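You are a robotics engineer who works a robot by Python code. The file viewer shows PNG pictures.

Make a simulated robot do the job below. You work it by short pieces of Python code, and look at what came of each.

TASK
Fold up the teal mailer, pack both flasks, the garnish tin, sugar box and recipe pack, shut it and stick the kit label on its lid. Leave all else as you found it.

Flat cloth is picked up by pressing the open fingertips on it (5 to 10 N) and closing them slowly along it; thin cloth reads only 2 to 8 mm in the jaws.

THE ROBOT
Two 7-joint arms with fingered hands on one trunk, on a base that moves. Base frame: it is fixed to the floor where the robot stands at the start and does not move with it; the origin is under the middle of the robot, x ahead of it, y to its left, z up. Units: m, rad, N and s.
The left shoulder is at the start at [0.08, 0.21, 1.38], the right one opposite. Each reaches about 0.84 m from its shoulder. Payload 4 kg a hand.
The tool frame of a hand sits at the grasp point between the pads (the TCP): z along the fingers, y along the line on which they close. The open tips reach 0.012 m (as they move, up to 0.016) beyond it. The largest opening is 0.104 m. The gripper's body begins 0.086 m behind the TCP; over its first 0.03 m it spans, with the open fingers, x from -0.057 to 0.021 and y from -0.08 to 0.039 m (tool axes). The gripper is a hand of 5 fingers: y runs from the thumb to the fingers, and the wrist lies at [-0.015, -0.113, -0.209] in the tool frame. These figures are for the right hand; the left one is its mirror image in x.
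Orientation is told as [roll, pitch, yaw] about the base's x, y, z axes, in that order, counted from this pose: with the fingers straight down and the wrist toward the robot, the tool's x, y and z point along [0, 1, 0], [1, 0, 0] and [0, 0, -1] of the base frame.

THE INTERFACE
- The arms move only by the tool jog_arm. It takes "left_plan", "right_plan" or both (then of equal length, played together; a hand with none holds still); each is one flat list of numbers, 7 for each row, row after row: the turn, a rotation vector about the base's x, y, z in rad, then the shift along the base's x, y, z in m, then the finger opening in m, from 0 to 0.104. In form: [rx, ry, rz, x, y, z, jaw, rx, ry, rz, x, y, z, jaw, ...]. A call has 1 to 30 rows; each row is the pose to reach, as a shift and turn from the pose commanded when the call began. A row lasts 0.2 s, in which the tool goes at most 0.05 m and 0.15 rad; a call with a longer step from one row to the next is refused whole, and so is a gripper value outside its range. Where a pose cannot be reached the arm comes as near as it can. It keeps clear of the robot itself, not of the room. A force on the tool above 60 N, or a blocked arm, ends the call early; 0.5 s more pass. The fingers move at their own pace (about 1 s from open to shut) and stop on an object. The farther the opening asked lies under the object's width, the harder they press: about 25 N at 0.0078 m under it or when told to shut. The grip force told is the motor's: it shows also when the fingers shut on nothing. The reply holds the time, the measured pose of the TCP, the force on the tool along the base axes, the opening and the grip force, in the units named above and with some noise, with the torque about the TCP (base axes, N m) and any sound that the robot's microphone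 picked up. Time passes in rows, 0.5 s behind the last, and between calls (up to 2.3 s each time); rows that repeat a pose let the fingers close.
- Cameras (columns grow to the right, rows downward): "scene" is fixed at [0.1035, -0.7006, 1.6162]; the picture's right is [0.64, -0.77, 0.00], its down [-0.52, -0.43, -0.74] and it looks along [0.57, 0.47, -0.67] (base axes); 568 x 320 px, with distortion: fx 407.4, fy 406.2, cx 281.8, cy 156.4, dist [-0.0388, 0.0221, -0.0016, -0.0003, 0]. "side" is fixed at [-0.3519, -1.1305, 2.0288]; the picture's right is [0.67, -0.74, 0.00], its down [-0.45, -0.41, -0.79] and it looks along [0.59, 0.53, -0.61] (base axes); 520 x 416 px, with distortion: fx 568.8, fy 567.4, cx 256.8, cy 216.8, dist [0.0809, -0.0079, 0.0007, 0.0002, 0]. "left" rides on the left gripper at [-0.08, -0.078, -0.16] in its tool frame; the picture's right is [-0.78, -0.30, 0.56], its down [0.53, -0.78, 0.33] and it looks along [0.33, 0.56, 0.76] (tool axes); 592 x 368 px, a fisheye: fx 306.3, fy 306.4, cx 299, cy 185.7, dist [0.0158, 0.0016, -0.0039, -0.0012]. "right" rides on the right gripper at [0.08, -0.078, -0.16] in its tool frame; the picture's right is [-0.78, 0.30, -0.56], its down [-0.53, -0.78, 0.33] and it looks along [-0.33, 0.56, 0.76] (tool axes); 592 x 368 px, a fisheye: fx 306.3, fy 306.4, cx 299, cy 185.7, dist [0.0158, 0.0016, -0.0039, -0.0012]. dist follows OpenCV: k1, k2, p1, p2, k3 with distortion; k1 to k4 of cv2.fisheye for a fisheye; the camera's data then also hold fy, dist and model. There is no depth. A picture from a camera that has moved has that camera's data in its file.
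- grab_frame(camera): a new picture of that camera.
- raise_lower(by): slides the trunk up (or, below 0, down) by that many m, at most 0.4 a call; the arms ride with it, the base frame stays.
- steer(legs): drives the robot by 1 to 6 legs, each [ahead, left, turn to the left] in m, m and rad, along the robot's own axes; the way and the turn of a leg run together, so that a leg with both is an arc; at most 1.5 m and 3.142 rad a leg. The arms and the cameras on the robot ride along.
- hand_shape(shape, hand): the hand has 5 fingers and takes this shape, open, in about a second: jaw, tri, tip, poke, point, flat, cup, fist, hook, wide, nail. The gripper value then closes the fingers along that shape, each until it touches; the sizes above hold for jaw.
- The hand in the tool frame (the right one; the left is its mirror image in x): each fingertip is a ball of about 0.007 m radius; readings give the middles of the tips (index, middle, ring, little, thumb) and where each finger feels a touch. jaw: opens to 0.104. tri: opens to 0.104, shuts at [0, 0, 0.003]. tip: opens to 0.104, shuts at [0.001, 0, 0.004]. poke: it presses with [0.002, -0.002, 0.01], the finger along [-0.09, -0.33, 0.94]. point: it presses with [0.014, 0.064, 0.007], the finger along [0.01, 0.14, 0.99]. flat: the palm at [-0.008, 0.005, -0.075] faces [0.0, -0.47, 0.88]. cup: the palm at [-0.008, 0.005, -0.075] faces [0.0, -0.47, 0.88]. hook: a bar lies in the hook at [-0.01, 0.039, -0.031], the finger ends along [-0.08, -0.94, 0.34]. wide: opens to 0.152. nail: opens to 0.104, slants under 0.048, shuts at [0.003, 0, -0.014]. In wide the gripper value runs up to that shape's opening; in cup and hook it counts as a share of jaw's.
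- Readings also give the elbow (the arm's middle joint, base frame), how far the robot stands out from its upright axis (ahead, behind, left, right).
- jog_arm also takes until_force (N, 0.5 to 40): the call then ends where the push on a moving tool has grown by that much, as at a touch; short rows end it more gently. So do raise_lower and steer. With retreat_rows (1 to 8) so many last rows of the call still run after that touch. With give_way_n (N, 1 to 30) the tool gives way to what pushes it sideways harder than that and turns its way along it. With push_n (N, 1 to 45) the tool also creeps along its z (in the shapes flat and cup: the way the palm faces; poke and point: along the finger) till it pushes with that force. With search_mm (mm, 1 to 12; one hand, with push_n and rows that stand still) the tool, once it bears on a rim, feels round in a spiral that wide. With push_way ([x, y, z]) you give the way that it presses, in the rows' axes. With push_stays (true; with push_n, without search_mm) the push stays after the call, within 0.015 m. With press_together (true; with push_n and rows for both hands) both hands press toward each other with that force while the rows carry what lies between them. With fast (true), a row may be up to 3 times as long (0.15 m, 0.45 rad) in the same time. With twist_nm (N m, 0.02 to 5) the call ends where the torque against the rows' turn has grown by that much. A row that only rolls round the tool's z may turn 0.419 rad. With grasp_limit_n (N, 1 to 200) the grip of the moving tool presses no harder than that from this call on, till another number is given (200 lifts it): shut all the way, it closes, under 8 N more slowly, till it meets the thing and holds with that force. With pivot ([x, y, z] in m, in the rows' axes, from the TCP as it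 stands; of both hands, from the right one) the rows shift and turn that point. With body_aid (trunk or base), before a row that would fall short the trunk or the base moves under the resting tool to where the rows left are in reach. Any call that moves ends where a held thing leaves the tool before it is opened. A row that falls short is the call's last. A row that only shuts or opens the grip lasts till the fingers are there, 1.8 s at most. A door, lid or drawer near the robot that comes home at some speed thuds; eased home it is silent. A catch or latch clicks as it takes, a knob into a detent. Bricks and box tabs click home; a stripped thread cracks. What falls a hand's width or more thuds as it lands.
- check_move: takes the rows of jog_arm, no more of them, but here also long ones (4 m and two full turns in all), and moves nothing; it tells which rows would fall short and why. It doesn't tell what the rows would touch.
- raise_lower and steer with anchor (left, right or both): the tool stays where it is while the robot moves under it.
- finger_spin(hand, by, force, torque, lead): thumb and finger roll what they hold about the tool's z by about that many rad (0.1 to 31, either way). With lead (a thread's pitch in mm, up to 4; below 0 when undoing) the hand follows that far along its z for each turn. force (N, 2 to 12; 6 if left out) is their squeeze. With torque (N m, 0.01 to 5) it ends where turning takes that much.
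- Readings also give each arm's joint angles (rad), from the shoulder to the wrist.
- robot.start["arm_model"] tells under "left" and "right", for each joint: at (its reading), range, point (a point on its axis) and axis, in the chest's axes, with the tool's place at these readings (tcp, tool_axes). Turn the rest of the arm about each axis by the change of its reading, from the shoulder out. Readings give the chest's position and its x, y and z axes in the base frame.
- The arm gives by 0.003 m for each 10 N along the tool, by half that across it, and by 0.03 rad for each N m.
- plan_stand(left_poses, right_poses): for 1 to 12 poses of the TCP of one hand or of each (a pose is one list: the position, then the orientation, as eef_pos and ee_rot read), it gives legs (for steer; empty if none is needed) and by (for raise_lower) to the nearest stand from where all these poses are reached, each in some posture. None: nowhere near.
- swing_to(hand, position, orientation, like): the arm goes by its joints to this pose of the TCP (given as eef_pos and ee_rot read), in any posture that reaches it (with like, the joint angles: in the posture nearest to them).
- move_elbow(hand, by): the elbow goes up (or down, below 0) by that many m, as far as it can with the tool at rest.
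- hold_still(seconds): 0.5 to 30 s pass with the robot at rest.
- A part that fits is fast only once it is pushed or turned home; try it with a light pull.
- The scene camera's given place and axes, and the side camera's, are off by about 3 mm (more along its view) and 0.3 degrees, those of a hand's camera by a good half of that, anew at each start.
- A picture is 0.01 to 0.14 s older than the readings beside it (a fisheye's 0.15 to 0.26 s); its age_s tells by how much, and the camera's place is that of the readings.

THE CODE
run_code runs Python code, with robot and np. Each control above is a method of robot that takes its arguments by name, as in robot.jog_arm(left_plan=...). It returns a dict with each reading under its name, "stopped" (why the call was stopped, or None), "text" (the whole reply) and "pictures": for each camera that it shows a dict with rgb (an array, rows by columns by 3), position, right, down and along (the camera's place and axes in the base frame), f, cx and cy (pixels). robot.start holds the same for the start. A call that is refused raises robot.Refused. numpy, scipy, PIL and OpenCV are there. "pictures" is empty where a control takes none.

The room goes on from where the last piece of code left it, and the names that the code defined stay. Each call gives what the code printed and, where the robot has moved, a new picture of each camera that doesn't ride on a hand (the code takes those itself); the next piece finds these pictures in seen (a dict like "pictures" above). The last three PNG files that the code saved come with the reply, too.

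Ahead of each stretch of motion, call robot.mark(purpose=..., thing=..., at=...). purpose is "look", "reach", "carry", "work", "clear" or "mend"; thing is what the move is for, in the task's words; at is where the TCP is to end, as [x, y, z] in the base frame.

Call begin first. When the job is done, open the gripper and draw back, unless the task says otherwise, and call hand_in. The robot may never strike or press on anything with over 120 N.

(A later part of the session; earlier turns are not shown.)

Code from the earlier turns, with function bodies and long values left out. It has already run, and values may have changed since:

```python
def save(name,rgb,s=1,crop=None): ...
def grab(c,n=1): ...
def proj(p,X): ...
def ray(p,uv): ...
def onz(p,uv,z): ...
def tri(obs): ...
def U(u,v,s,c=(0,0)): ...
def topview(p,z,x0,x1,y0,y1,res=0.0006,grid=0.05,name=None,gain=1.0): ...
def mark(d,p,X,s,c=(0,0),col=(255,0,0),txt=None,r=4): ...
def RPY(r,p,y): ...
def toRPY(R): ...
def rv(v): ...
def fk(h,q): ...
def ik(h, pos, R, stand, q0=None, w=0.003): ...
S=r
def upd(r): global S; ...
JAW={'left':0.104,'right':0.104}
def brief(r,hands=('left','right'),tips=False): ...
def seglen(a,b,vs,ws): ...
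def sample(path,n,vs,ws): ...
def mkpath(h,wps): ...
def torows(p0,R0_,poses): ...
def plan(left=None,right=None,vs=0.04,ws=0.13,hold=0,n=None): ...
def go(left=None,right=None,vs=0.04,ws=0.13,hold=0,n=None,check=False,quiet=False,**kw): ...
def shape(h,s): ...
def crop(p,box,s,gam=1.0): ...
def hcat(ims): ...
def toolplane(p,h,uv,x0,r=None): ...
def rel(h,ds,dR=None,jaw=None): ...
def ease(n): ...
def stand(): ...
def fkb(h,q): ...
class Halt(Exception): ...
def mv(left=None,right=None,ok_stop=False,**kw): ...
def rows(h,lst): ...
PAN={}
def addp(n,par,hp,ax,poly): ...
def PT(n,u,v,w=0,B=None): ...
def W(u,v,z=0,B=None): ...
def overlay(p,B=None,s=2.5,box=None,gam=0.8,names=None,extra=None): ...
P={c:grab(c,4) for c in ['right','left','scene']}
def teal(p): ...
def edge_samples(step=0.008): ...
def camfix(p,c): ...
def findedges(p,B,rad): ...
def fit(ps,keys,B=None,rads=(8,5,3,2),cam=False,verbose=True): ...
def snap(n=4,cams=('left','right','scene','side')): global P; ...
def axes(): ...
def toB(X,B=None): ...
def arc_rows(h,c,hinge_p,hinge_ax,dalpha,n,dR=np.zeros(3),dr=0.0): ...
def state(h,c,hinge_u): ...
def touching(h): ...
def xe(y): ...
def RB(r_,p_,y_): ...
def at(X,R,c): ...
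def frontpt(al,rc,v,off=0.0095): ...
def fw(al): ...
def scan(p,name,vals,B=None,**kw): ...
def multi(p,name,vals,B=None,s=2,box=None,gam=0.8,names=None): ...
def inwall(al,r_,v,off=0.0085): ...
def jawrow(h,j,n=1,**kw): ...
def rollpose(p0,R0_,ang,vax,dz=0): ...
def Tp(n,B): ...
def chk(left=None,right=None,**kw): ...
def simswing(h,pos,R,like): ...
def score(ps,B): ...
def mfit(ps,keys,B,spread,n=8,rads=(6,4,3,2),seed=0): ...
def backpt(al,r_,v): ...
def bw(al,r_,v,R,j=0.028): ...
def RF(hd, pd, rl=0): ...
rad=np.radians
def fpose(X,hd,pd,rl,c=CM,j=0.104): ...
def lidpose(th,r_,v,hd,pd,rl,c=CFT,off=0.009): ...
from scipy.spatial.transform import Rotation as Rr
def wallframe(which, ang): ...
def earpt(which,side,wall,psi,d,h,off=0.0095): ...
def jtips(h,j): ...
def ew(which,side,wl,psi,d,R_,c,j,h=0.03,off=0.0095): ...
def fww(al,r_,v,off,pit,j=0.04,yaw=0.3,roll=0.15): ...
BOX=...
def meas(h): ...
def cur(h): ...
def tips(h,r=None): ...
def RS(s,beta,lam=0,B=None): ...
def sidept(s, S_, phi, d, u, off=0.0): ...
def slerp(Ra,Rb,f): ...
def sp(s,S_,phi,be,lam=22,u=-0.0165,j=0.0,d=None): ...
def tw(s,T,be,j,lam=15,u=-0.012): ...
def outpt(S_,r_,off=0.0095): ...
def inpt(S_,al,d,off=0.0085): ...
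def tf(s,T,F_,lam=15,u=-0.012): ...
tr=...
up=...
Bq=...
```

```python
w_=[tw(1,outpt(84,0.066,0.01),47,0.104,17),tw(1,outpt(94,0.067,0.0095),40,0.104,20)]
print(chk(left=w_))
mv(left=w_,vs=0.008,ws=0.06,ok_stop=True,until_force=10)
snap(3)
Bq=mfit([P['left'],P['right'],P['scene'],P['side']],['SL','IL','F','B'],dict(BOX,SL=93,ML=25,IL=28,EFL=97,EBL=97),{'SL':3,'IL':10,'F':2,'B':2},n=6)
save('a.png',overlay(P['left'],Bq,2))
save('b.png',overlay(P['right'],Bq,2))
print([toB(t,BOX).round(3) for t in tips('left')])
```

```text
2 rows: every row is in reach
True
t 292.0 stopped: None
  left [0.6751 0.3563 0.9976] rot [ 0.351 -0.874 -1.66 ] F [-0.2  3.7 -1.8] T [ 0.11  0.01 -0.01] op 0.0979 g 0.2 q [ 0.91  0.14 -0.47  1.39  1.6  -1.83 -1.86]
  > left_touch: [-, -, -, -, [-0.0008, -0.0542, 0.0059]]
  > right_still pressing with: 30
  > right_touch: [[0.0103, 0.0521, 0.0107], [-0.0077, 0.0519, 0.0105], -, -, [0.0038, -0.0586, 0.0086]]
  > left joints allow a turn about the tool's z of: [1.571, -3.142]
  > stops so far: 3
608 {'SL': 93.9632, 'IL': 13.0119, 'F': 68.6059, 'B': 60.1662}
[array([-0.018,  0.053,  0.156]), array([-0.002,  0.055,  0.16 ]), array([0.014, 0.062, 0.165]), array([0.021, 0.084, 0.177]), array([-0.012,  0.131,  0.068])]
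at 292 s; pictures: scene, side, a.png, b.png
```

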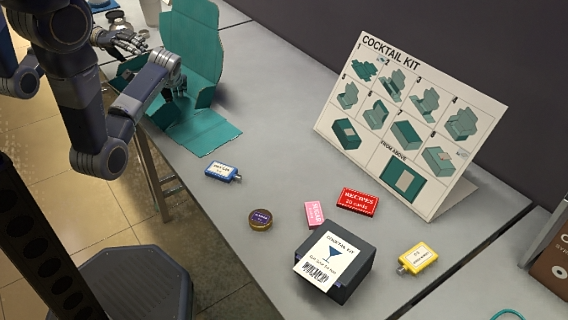

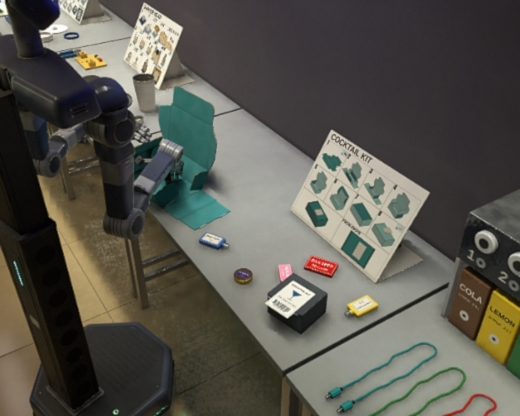

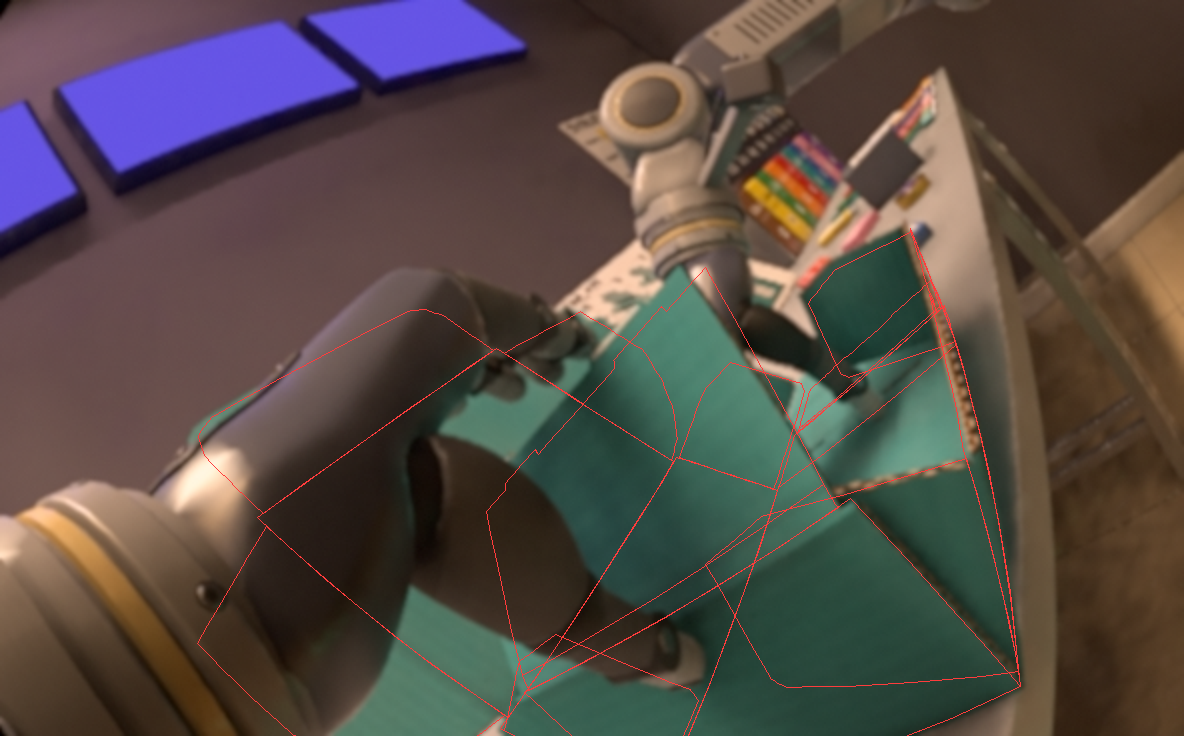

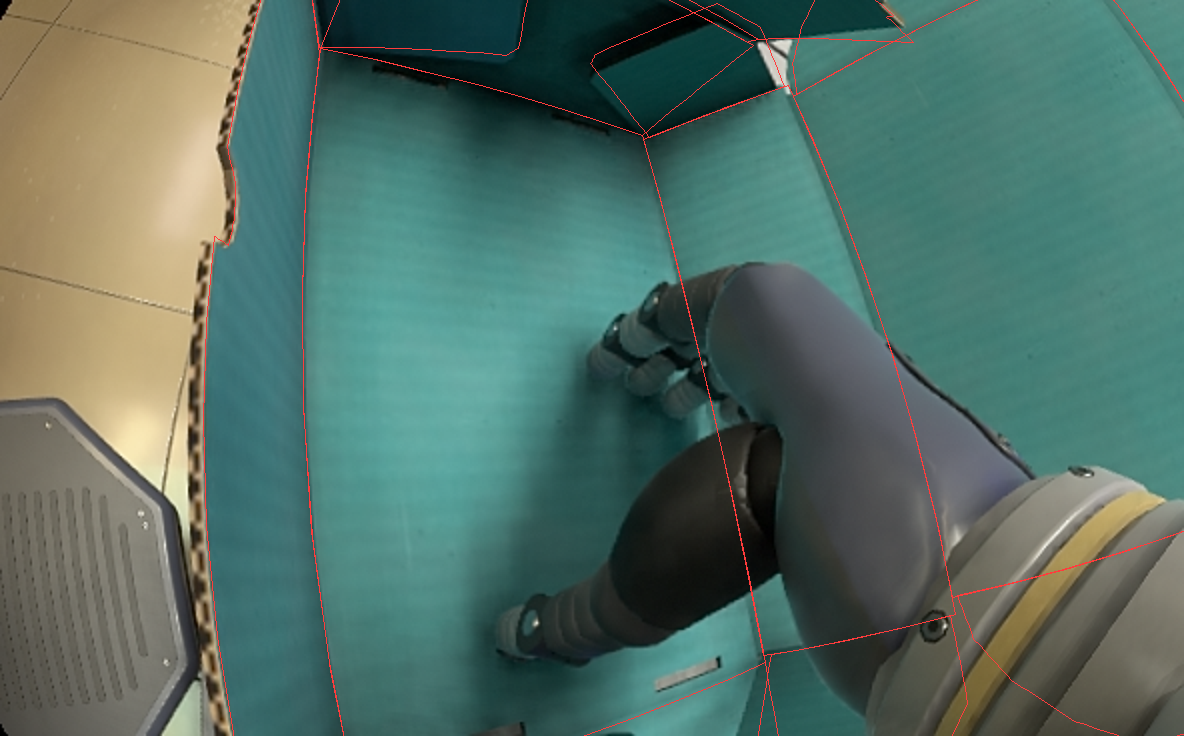

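```python
dF=0.064
T0=outpt(94,0.067,0.0095)
w_=[tw(1,T0,29,0.098,20),tw(1,T0,28,0.068,20),tf(1,T0,inpt(94,132,dF),20)]
w2=[tf(1,T0,inpt(94,al,dF),lam) for al,lam in [(146,19),(160,18),(172,17),(184,16)]]
print([round(x[2],3) for x in w_+w2], chk(left=w_+w2))
robot.mark(purpose='work',thing='mailer left inner wall',at=w2[-1][0].tolist())
mv(left=w_[:2],vs=0.01,ws=0.06,ok_stop=True,hold=1)
snap(2,('left',)); save('c.png',P['left']['rgb'],2)
print([toB(t,BOX).round(3) for t in tips('left')])
```

```text
9 rows: every row is in reach
[0.098, 0.068, np.float64(0.066), np.float64(0.066), np.float64(0.065), np.float64(0.064), np.float64(0.062)] True
t 293.7 stopped: None
  left [0.6773 0.375  0.9883] rot [ 0.354 -1.075 -1.66 ] F [-0.5  4.8 -2.2] T [ 0.15  0.01 -0.02] op 0.0636 g 0.1 q [ 0.9   0.2  -0.44  1.14  1.76 -1.9  -1.94]
  > left_touch: [-, -, -, -, [-0.0024, -0.0411, 0.011]]
  > right_still pressing with: 30
  > right_touch: [[0.0096, 0.0518, 0.011], [-0.0076, 0.0517, 0.0112], -, -, [0.0041, -0.059, 0.0096]]
  > left joints allow a turn about the tool's z of: [1.222, -4.363]
  > stops so far: 3
[array([-0.016,  0.091,  0.135]), array([-0.001,  0.093,  0.142]), array([0.013, 0.101, 0.147]), array([0.023, 0.115, 0.156]), array([-0.011,  0.128,  0.071])]
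at 294 s; pictures: scene, side, c.png
```

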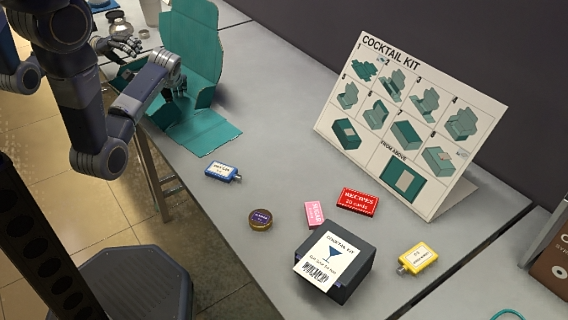

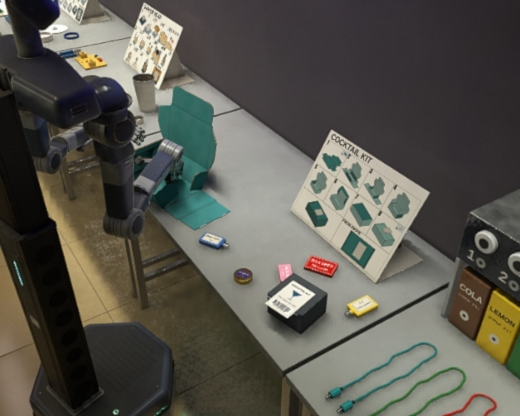

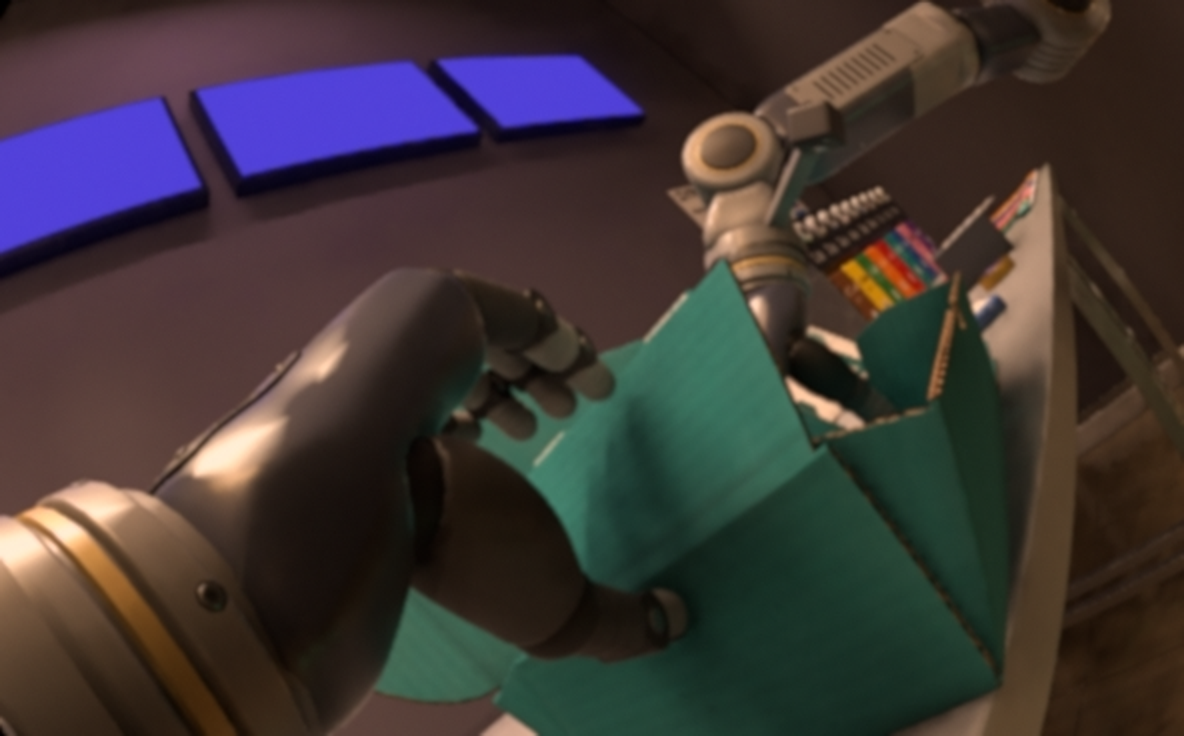

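```python
w2=[tf(1,T0,inpt(94,al,dF),lam) for al,lam in [(134,20),(146,19),(160,18),(172,17),(184,16)]]
w2=[(p_,R_,0.068 if i<3 else 0.065) for i,(p_,R_,j) in enumerate(w2)]
mv(left=w2,vs=0.008,ws=0.06,ok_stop=True,until_force=14)
snap(3)
Bq=mfit([P['left'],P['right'],P['scene'],P['side']],['SL','IL','F','B','EFL','EBL','Lid'],dict(BOX,SL=95,ML=45,IL=45,EFL=105,EBL=105,F=85,B=85),{'SL':3,'IL':5,'F':4,'B':4,'EFL':8,'EBL':8,'Lid':3},n=6)
save('a.png',overlay(P['left'],Bq,2))
save('b.png',overlay(P['right'],Bq,2))
print([toB(t,BOX).round(3) for t in tips('left')])
```

```text
t 298.1 stopped: stopped in row 15 (left hand): the force on the tool changed by as much as was asked; the commanded pose now lies on the row's line, as far along as the tool got
  left [0.6738 0.3547 0.9728] rot [ 0.284 -0.303 -1.651] F [ 1.2 -2.   6.9] T [-0.26  0.06  0.08] op 0.0643 g 0.1 q [ 0.82  0.14 -0.56  1.72  1.09 -1.76 -1.71]
  > left_touch: [[-0.0103, 0.04, 0.0123], -, -, -, -]
  > right_still pressing with: 30
  > right_touch: [[0.0101, 0.0531, 0.0112], [-0.0072, 0.0531, 0.0109], -, -, [0.004, -0.0587, 0.01]]
  > left joints allow a turn about the tool's z of: [3.84, -1.396]
  > stops so far: 3
  > stopped in row 15 (left hand): the force on the tool changed by as much as was asked; the commanded pose now lies on the row's line, as far along as the tool got
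467 {'SL': 102.3536, 'IL': 36.7682, 'F': 79.8449, 'B': 65.9979, 'EFL': 124.2487, 'EBL': 97.0061, 'Lid': 40.1893}
[array([-0.019,  0.053,  0.097]), array([-0.002,  0.054,  0.102]), array([0.013, 0.055, 0.109]), array([0.023, 0.059, 0.126]), array([-0.013,  0.13 ,  0.075])]
at 298 s; pictures: scene, side, a.png, b.png
```

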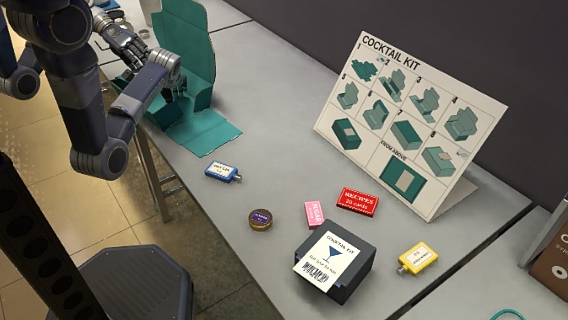

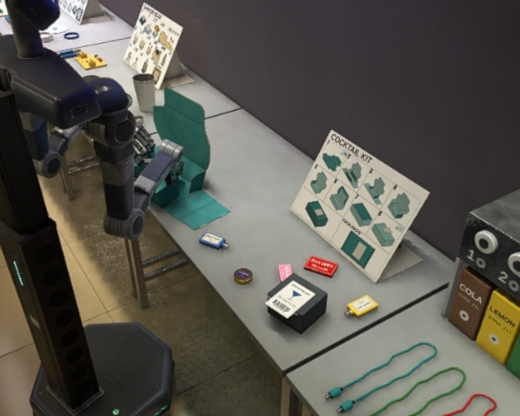

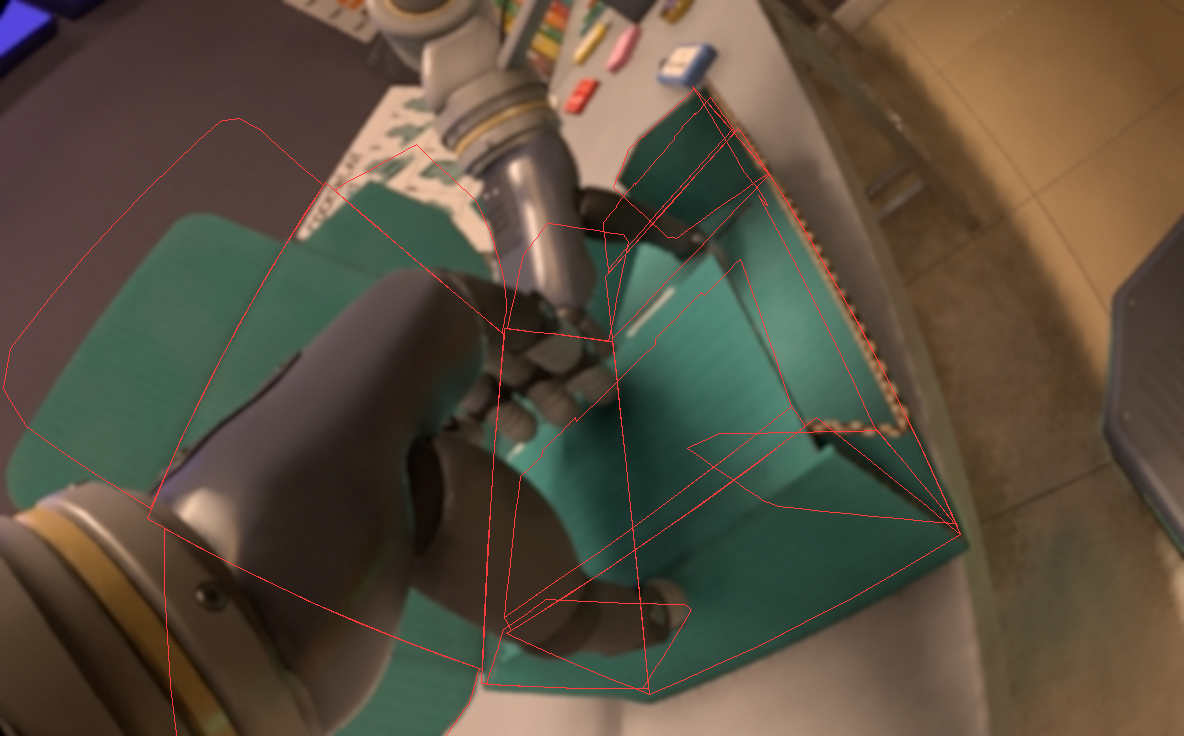

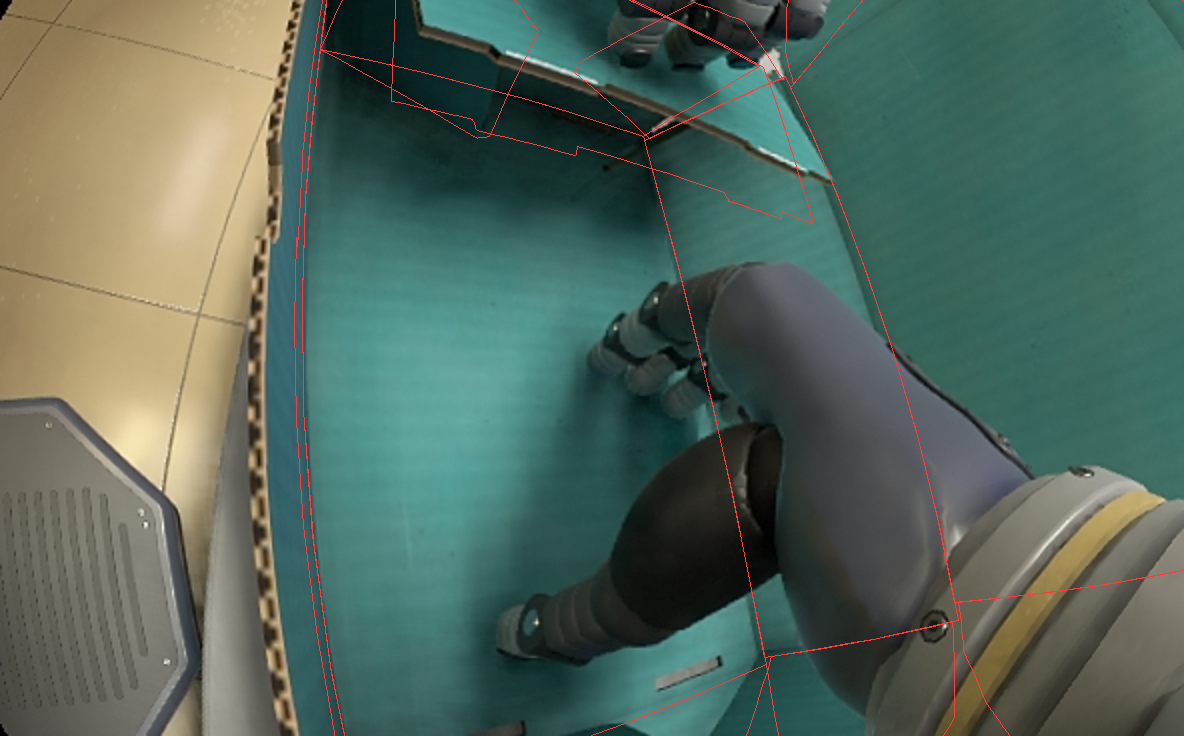

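```python
Bq=dict(BOX,SL=98,ML=40,IL=37,F=76,B=68,Lid=20,EFL=115,EBL=120,EFR=85,EBR=69)
Bq=mfit([P['right'],P['scene'],P['side']],['F','B','Lid','EFR','EBR','WR'],Bq,{'F':2,'B':3,'Lid':3,'EFR':3,'EBR':3,'WR':2},n=6)
Bq=mfit([P['right'],P['left']],['SL','IL'],Bq,{'SL':2,'IL':3},n=4)
save('a.png',overlay(P['scene'],Bq,6,(120,0,280,160)))
save('b.png',hcat([crop(P['right'],(140,0,440,130),4,0.55)]))
save('c.png',overlay(P['left'],Bq,2))
print(PAN['EBR'])
```

```text
532 {'F': 76.2366, 'B': 66.9697, 'Lid': 19.1719, 'EFR': 88.1602, 'EBR': 69.8513, 'WR': 28.83}
144 {'SL': 103.2526, 'IL': 34.8799}
('B', array([ 0.    , -0.1225,  0.    ]), array([-1.,  0.,  0.]), array([[ 0.0835, -0.1225,  0.    ],
       [ 0.0835, -0.1955,  0.    ],
       [ 0.0875, -0.1995,  0.    ],
       [ 0.1395, -0.1995,  0.    ],
       [ 0.1525, -0.1755,  0.    ],
       [ 0.156 , -0.1225,  0.    ]]))
at 298 s; pictures: a.png, b.png, c.png
```

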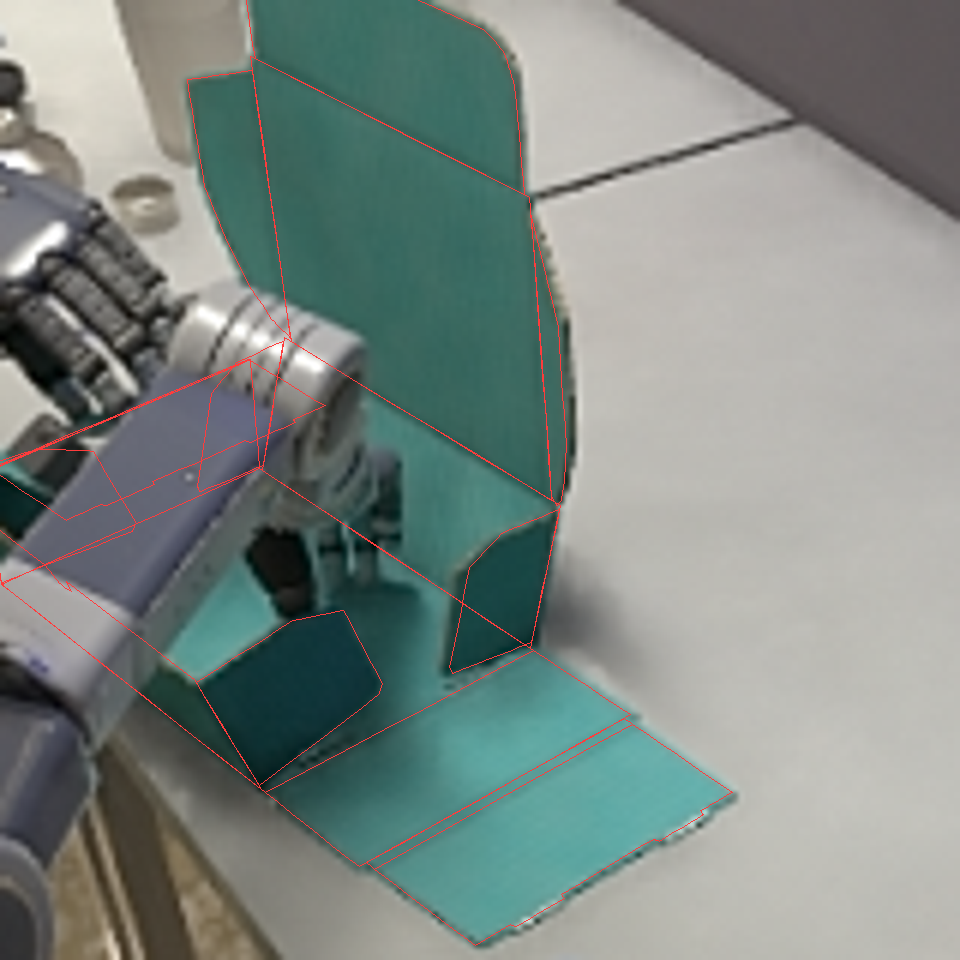

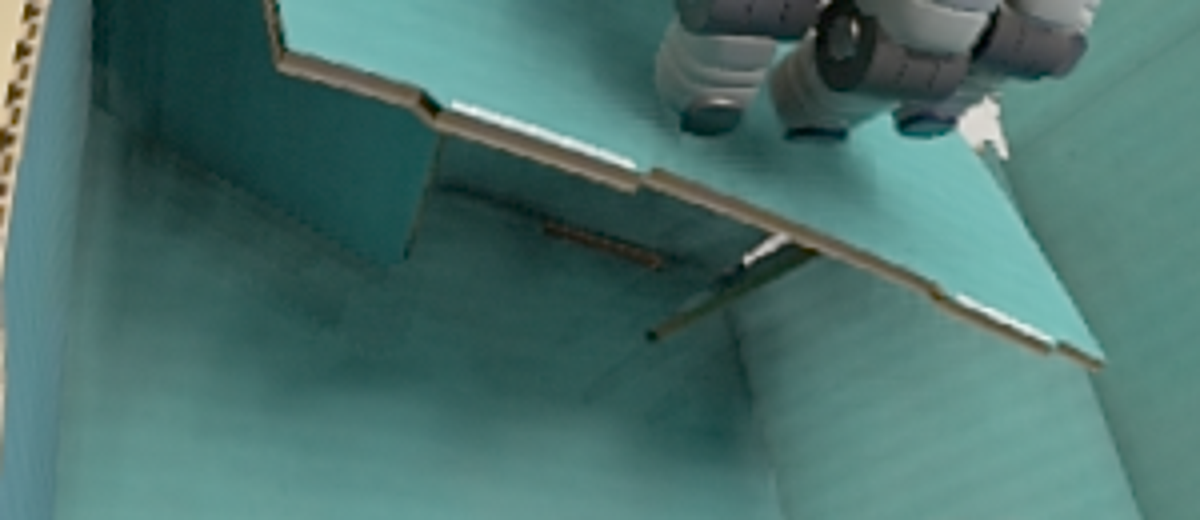

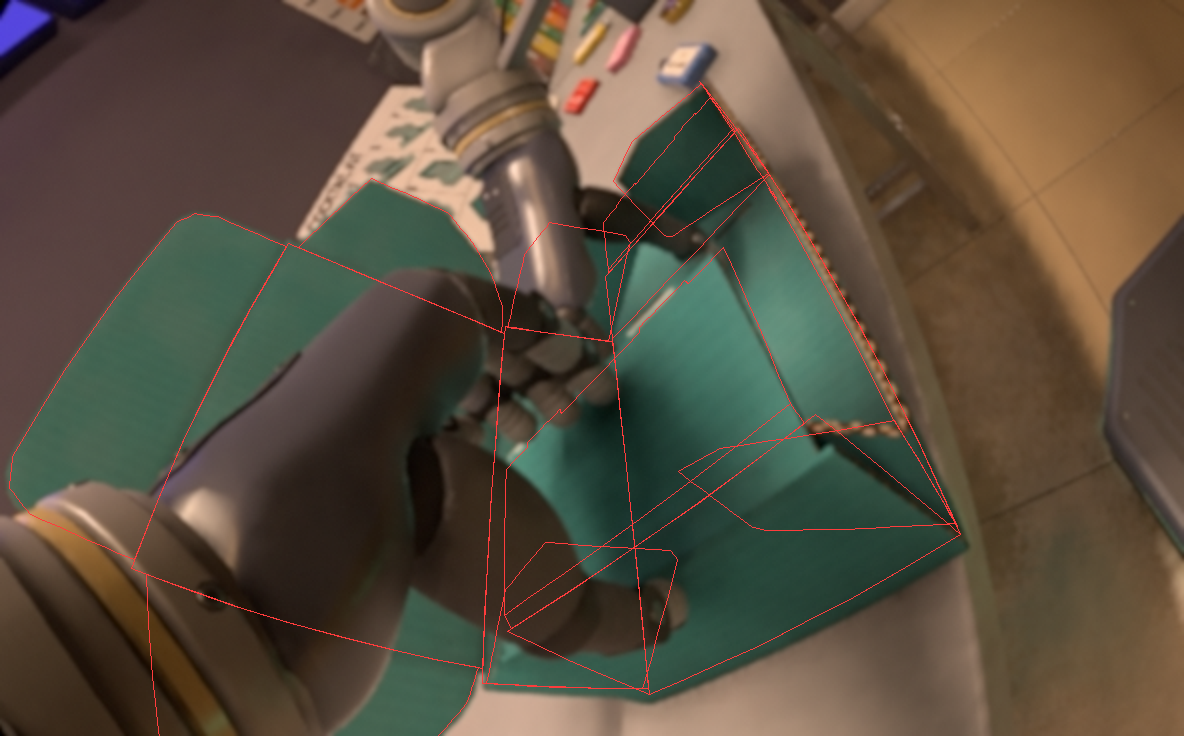

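```python
BOX.update(F=76,B=67,Lid=19,EFR=88,EBR=70,WR=29,SL=96,ML=42,IL=38,EFL=120,EBL=128)
pr,Rr0=cur('right')
Rq=RB(0.15,-0.15,-0.20)
pq=W(-0.02,-0.125,0.125)
Rw=[(pr+np.array([-0.002,-0.012,0.035]),Rr0,0.085),(W(-0.008,-0.075,0.10),RB(0.03,0,0.75),0.09),(W(-0.018,-0.11,0.128),RB(0.1,-0.08,0.25),0.1),(pq,Rq,0.104)]
print(chk(right=Rw+[(W(-0.035,-0.118,0.06),Rq,0.104)],vs=0.035))
st=stand()
for zs in (st[3],st[3]+0.06): print([np.round(x,2) for x in ik('right',W(-0.035,-0.118,0.06),Rq,(st[0],st[1],st[2],zs),np.array(S['right_joint angles']))])
```

```text
13 rows: every row is in reach
True
[array([ 0.12, -0.43, -0.64,  2.05, -0.72, -1.03,  0.88]), np.float64(0.0), np.float64(0.0), array([0.22, 0.02, 1.07])]
[array([ 1.1 , -1.  , -0.72,  1.87, -0.22, -0.34, -0.36]), np.float64(0.0), np.float64(0.0), array([0.23, 0.24, 1.25])]
at 298 s; pictures: scene, side
```

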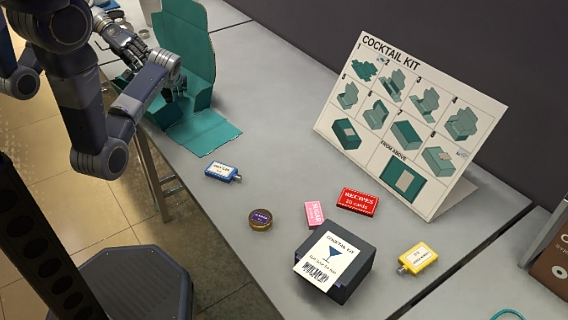

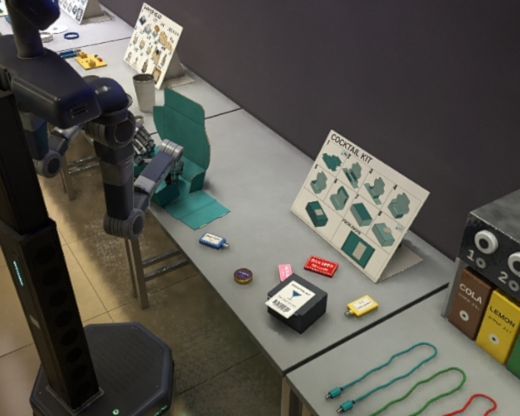

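```python
Rq=RB(0.2,-0.12,-0.18)
Rw[-1]=(pq,Rq,0.104)
robot.mark(purpose='reach',thing='mailer front wall and back right ear',at=pq.tolist())
mv(right=Rw,vs=0.03)
shape('right','wide'); JAW['right']=0.152
r=robot.hold_still(seconds=0.5); upd(r); brief(r,tips=True)
snap(3)
Bq=mfit([P['right'],P['scene'],P['side']],['F','B','Lid','EFR','EBR','WR','x','y','yaw'],BOX,{'F':2,'B':2,'Lid':2,'EFR':2,'EBR':2,'WR':2,'x':0.001,'y':0.001,'yaw':0.004},n=4)
save('a.png',overlay(P['scene'],Bq,6,(120,0,280,160)))
save('b.png',overlay(P['right'],Bq,2))
print([toB(t,Bq).round(3) for t in tips('right')])
```

```text
t 301.3 stopped: None
  right [0.6465 0.1359 1.0016] rot [ 0.208 -0.107 -0.259] F [-0.3  0.1 -0.4] T [ 0.    0.02 -0.01] op 0.099 g 0.0 q [-0.09 -0.29 -0.44  2.24 -0.48 -1.28  0.76]
  > left_touch: [[-0.0101, 0.042, 0.0114], -, -, -, -]
  > right joints allow a turn about the tool's z of: [0.698, -2.094]
  > stops so far: 3
wide 0.1494 [[0.0059, 0.0824, -0.0127], [-0.0102, 0.0807, -0.0113], [-0.0276, 0.0809, -0.0141], [-0.0444, 0.0732, -0.0321], [0.0005, -0.0832, -0.0138]]
t 302.7 stopped: None
  left [0.6762 0.356  0.9726] rot [ 0.279 -0.294 -1.654] F [-1.9 -0.2  5.3] T [-0.25  0.1  -0.05] op 0.0647 g 0.0 q [ 0.82  0.14 -0.56  1.72  1.08 -1.77 -1.7 ]
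    tips [[-0.0056, 0.0392, 0.0037], [0.0117, 0.0403, 0.0033], [0.0274, 0.0413, 0.0005], [0.0427, 0.0426, -0.0132], [0.0001, -0.0407, 0.0034]]
  right [0.6464 0.1358 1.0015] rot [ 0.206 -0.107 -0.259] F [-0.3 -0.1 -0.5] T [ 0.   -0.02 -0.01] op 0.1516 g 0.0 q [-0.09 -0.29 -0.44  2.24 -0.48 -1.28  0.76]
    tips [[0.0062, 0.0817, -0.0136], [-0.0115, 0.0831, -0.0134], [-0.0276, 0.0828, -0.017], [-0.0464, 0.0771, -0.0379], [0.0002, -0.084, -0.0162]]
  > left_mean force: [-1.87, 0.46, 6.35]
  > left_touch: [[-0.0101, 0.0426, 0.0118], -, -, -, -]
  > right_mean force: [0.2, -0.24, 0.38]
  > stops so far: 3
642 {'F': 77.3909, 'B': 67.8869, 'Lid': 18.3893, 'EFR': 90.1921, 'EBR': 69.9784, 'WR': 28.2847, 'x': 0.6798, 'y': 0.2622, 'yaw': -0.0854}
[array([ 0.057, -0.139,  0.142]), array([ 0.055, -0.157,  0.138]), array([ 0.052, -0.173,  0.138]), array([ 0.041, -0.194,  0.154]), array([-0.107, -0.117,  0.125])]
at 303 s; pictures: scene, side, a.png, b.png
```

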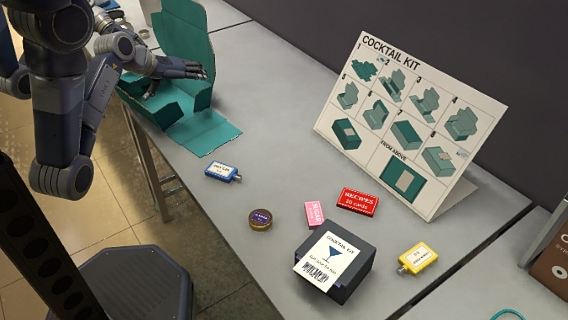

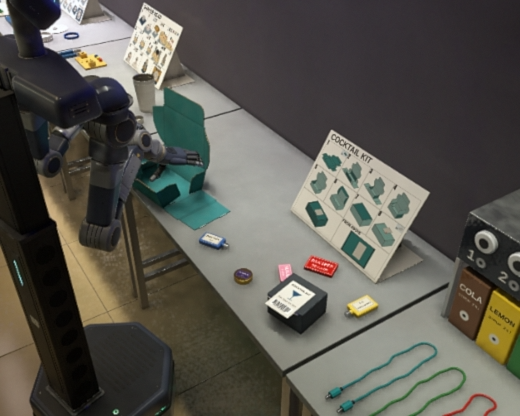

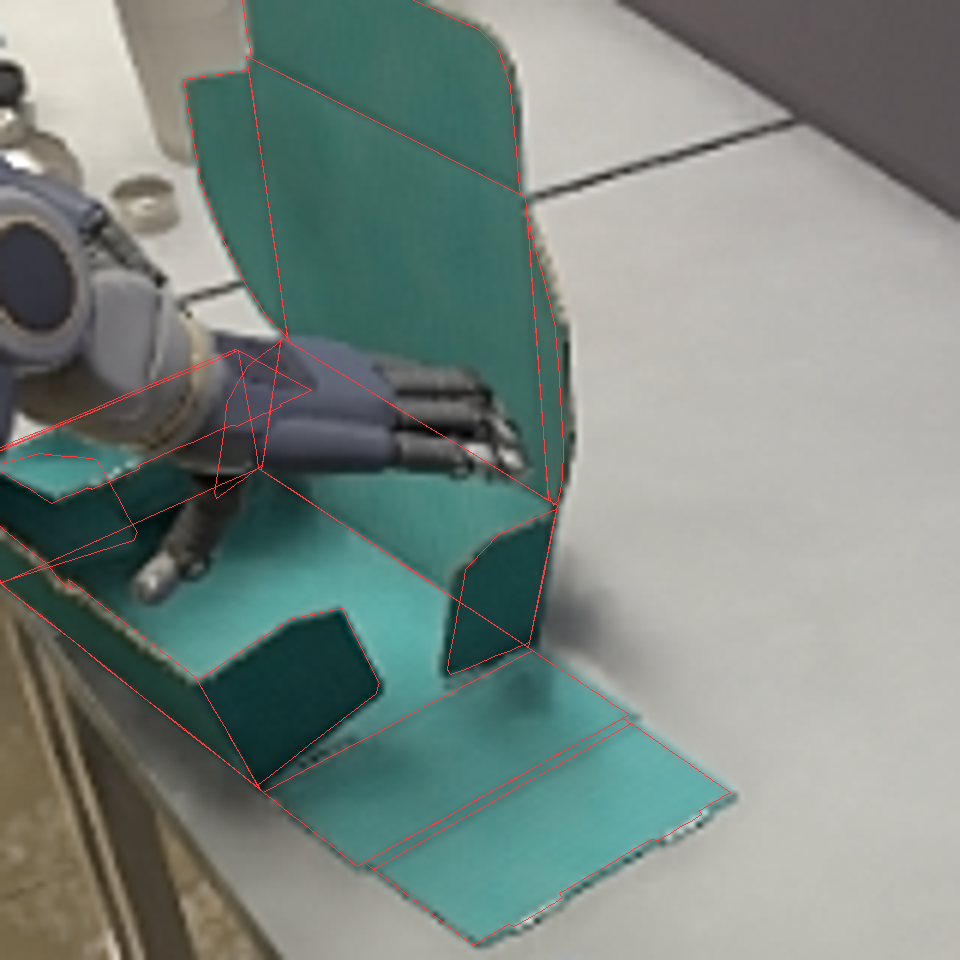

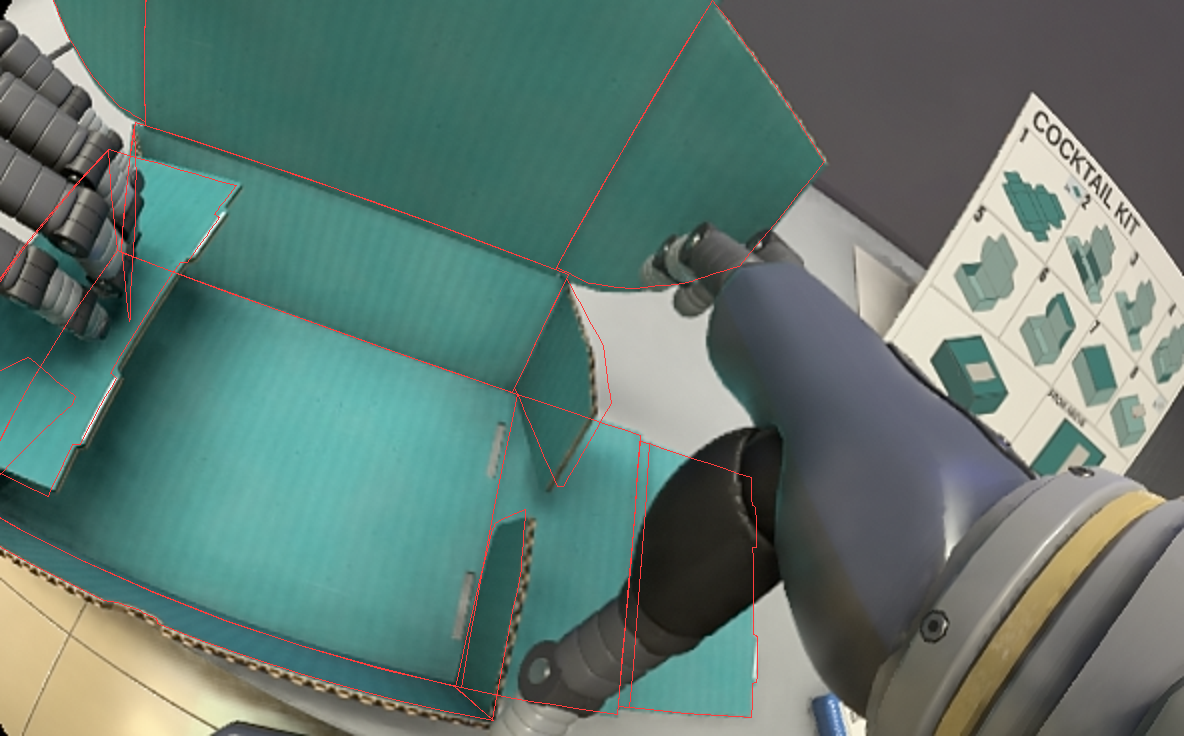

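```python
BOX.update(x=0.6798,y=0.2622,yaw=-0.0854,F=77,B=68,EBR=73,EFR=88)
def wtips(j):
    zz=0.0035-0.0175*max(0,(j-0.104)/0.048)**1.4
    return np.array([-0.0113,j/2+0.007,zz+0.0005]),np.array([0.0,-j/2-0.008,zz-0.0015])
def span(Mb,Tb,roll=0.17):
    M_=W(*Mb); T_=W(*Tb); L=np.linalg.norm(M_-T_)
    j=np.sqrt(L*L-0.0113**2)-0.015; j=min(j,0.152)
    cm,ct=wtips(j); a=(cm-ct)/np.linalg.norm(cm-ct); b=(M_-T_)/L
    R0=RB(roll,0,0); a0=R0@a; ax=np.cross(a0,b); R_=Rr.from_rotvec(ax/np.linalg.norm(ax)*np.arcsin(np.linalg.norm(ax))).as_matrix()@R0
    return (at(M_,R_,cm),R_,j)
def earedge(Bang,psi,d,lift=0.007):
    h=0.072-(d-0.053)*0.013/0.024 if d>0.053 else 0.0755-d*0.0035/0.053
    o,up,nin=wallframe('B',Bang); p_=rad(psi); e=np.array([0,-1.,0])*np.cos(p_)+nin*np.sin(p_)
    n=(up*0.88+e*0.47) if d>0.053 else up
    return o+np.array([0,-0.1237,0])+up*h+e*d+n*lift
for Bv,ps,d in [(68,73,0.059),(76,77,0.06),(84,81,0.061),(91,84,0.062)]: print(earedge(Bv,ps,d).round(4))
s0=span(earedge(68,73,0.059,0.011),(-0.1085,-0.10,0.076)); print(s0[2],toRPY(s0[1]))
robot.mark(purpose='reach',thing='mailer front wall and back right ear',at=s0[0].tolist())
mv(right=[(s0[0]+[0,0,0.018],s0[1],0.152),(s0[0],s0[1],0.152)],vs=0.015,hold=1)
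print([toB(t,BOX).round(4) for t in tips('right')])
snap(3)
save('b.png',overlay(P['right'],BOX,2))
save('a.png',overlay(P['scene'],BOX,6,(120,0,280,160)))
```

```text
[ 0.0533 -0.1419  0.0918]
[ 0.0387 -0.1379  0.0871]
[ 0.0251 -0.1338  0.0801]
[ 0.0143 -0.1305  0.0721]
0.152 [ 0.17   -0.141  -0.2775]
t 304.2 stopped: None
  right [0.6456 0.151  0.9562] rot [ 0.172 -0.134 -0.273] F [-0.1  1.   1. ] T [ 0.02  0.12 -0.01] op 0.1516 g 0.0 q [-0.12 -0.33 -0.49  2.08 -0.64 -1.15  0.93]
  > left_touch: [[-0.01, 0.0413, 0.0111], -, -, -, -]
  > right_touch: [-, -, -, -, [0.0, -0.0783, -0.011]]
  > right joints allow a turn about the tool's z of: [0.873, -2.443]
  > stops so far: 3
[array([ 0.0538, -0.1247,  0.0984]), array([ 0.0523, -0.1422,  0.0954]), array([ 0.0488, -0.1583,  0.0962]), array([ 0.0369, -0.1785,  0.1126]), array([-0.109 , -0.1003,  0.0778])]
at 304 s; pictures: scene, side, b.png, a.png
```

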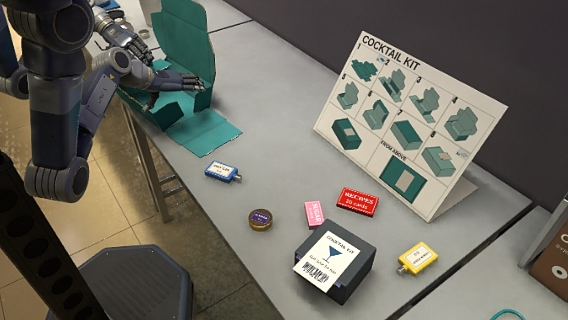

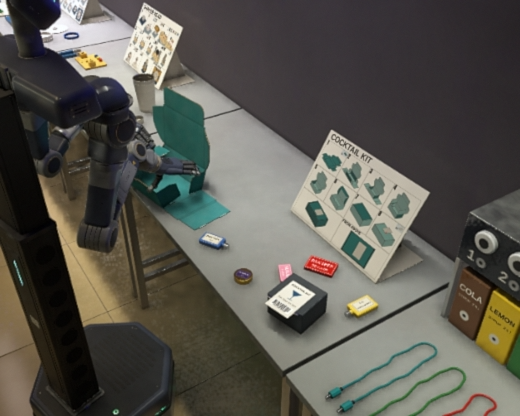

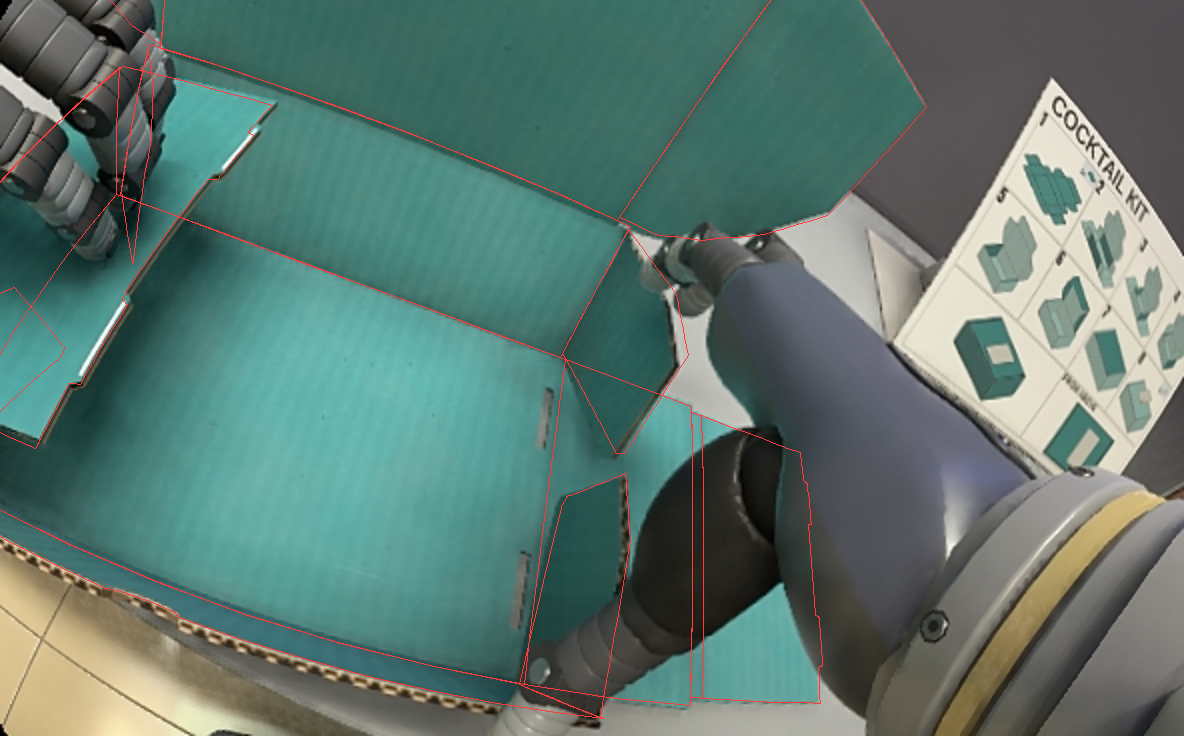

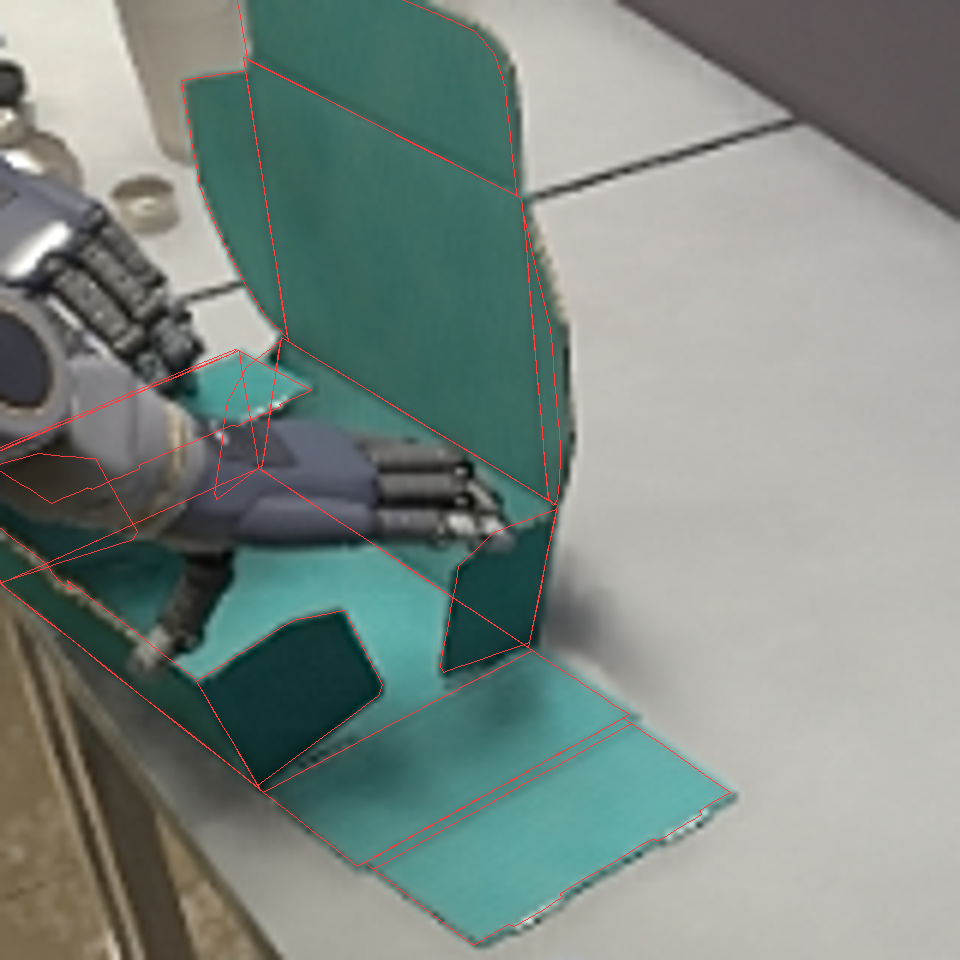

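```python
s1=[span((0.0533,-0.1405,0.0895),(-0.108,-0.10,0.0715)),span((0.0387,-0.137,0.0855),(-0.1025,-0.102,0.068))]
s2=[span((0.025,-0.133,0.079),(-0.0965,-0.104,0.066)),span((0.0143,-0.130,0.0715),(-0.0908,-0.106,0.064))]
print([round(x[2],4) for x in s1+s2])
robot.mark(purpose='work',thing='mailer front and back walls',at=s2[-1][0].tolist())
mv(right=s1,vs=0.003,ws=0.03,until_force=8,ok_stop=True)
print([toB(t,BOX).round(4) for t in tips('right')],S['right_fingertips'])
snap(2,('right','scene'))
save('b.png',overlay(P['right'],dict(BOX,B=76,F=82,EBR=77),2))
```

```text
[np.float64(0.1519), np.float64(0.1311), np.float64(0.1101), np.float64(0.0925)]
t 305.7 stopped: None
  right [0.6399 0.1515 0.9555] rot [ 0.168 -0.138 -0.262] F [-1.4  0.5  3. ] T [ 0.07  0.19 -0.01] op 0.148 g 5.2 q [-0.13 -0.35 -0.49  2.09 -0.66 -1.14  0.93]
  > left_touch: [[-0.01, 0.0427, 0.0119], -, -, -, -]
  > right_touch: [-, -, -, -, [0.0015, -0.0733, -0.0097]]
  > right joints allow a turn about the tool's z of: [0.873, -2.269]
  > stops so far: 3
[array([ 0.0446, -0.1232,  0.0953]), array([ 0.0444, -0.1399,  0.0922]), array([ 0.0377, -0.1551,  0.0891]), array([ 0.0276, -0.1738,  0.1059]), array([-0.11  , -0.1007,  0.0737])] [[0.0058, 0.0778, -0.0114], [-0.011, 0.0801, -0.0108], [-0.0274, 0.0758, -0.011], [-0.0443, 0.0715, -0.0316], [0.0009, -0.0798, -0.0123]]
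at 306 s; pictures: scene, side, b.png
```

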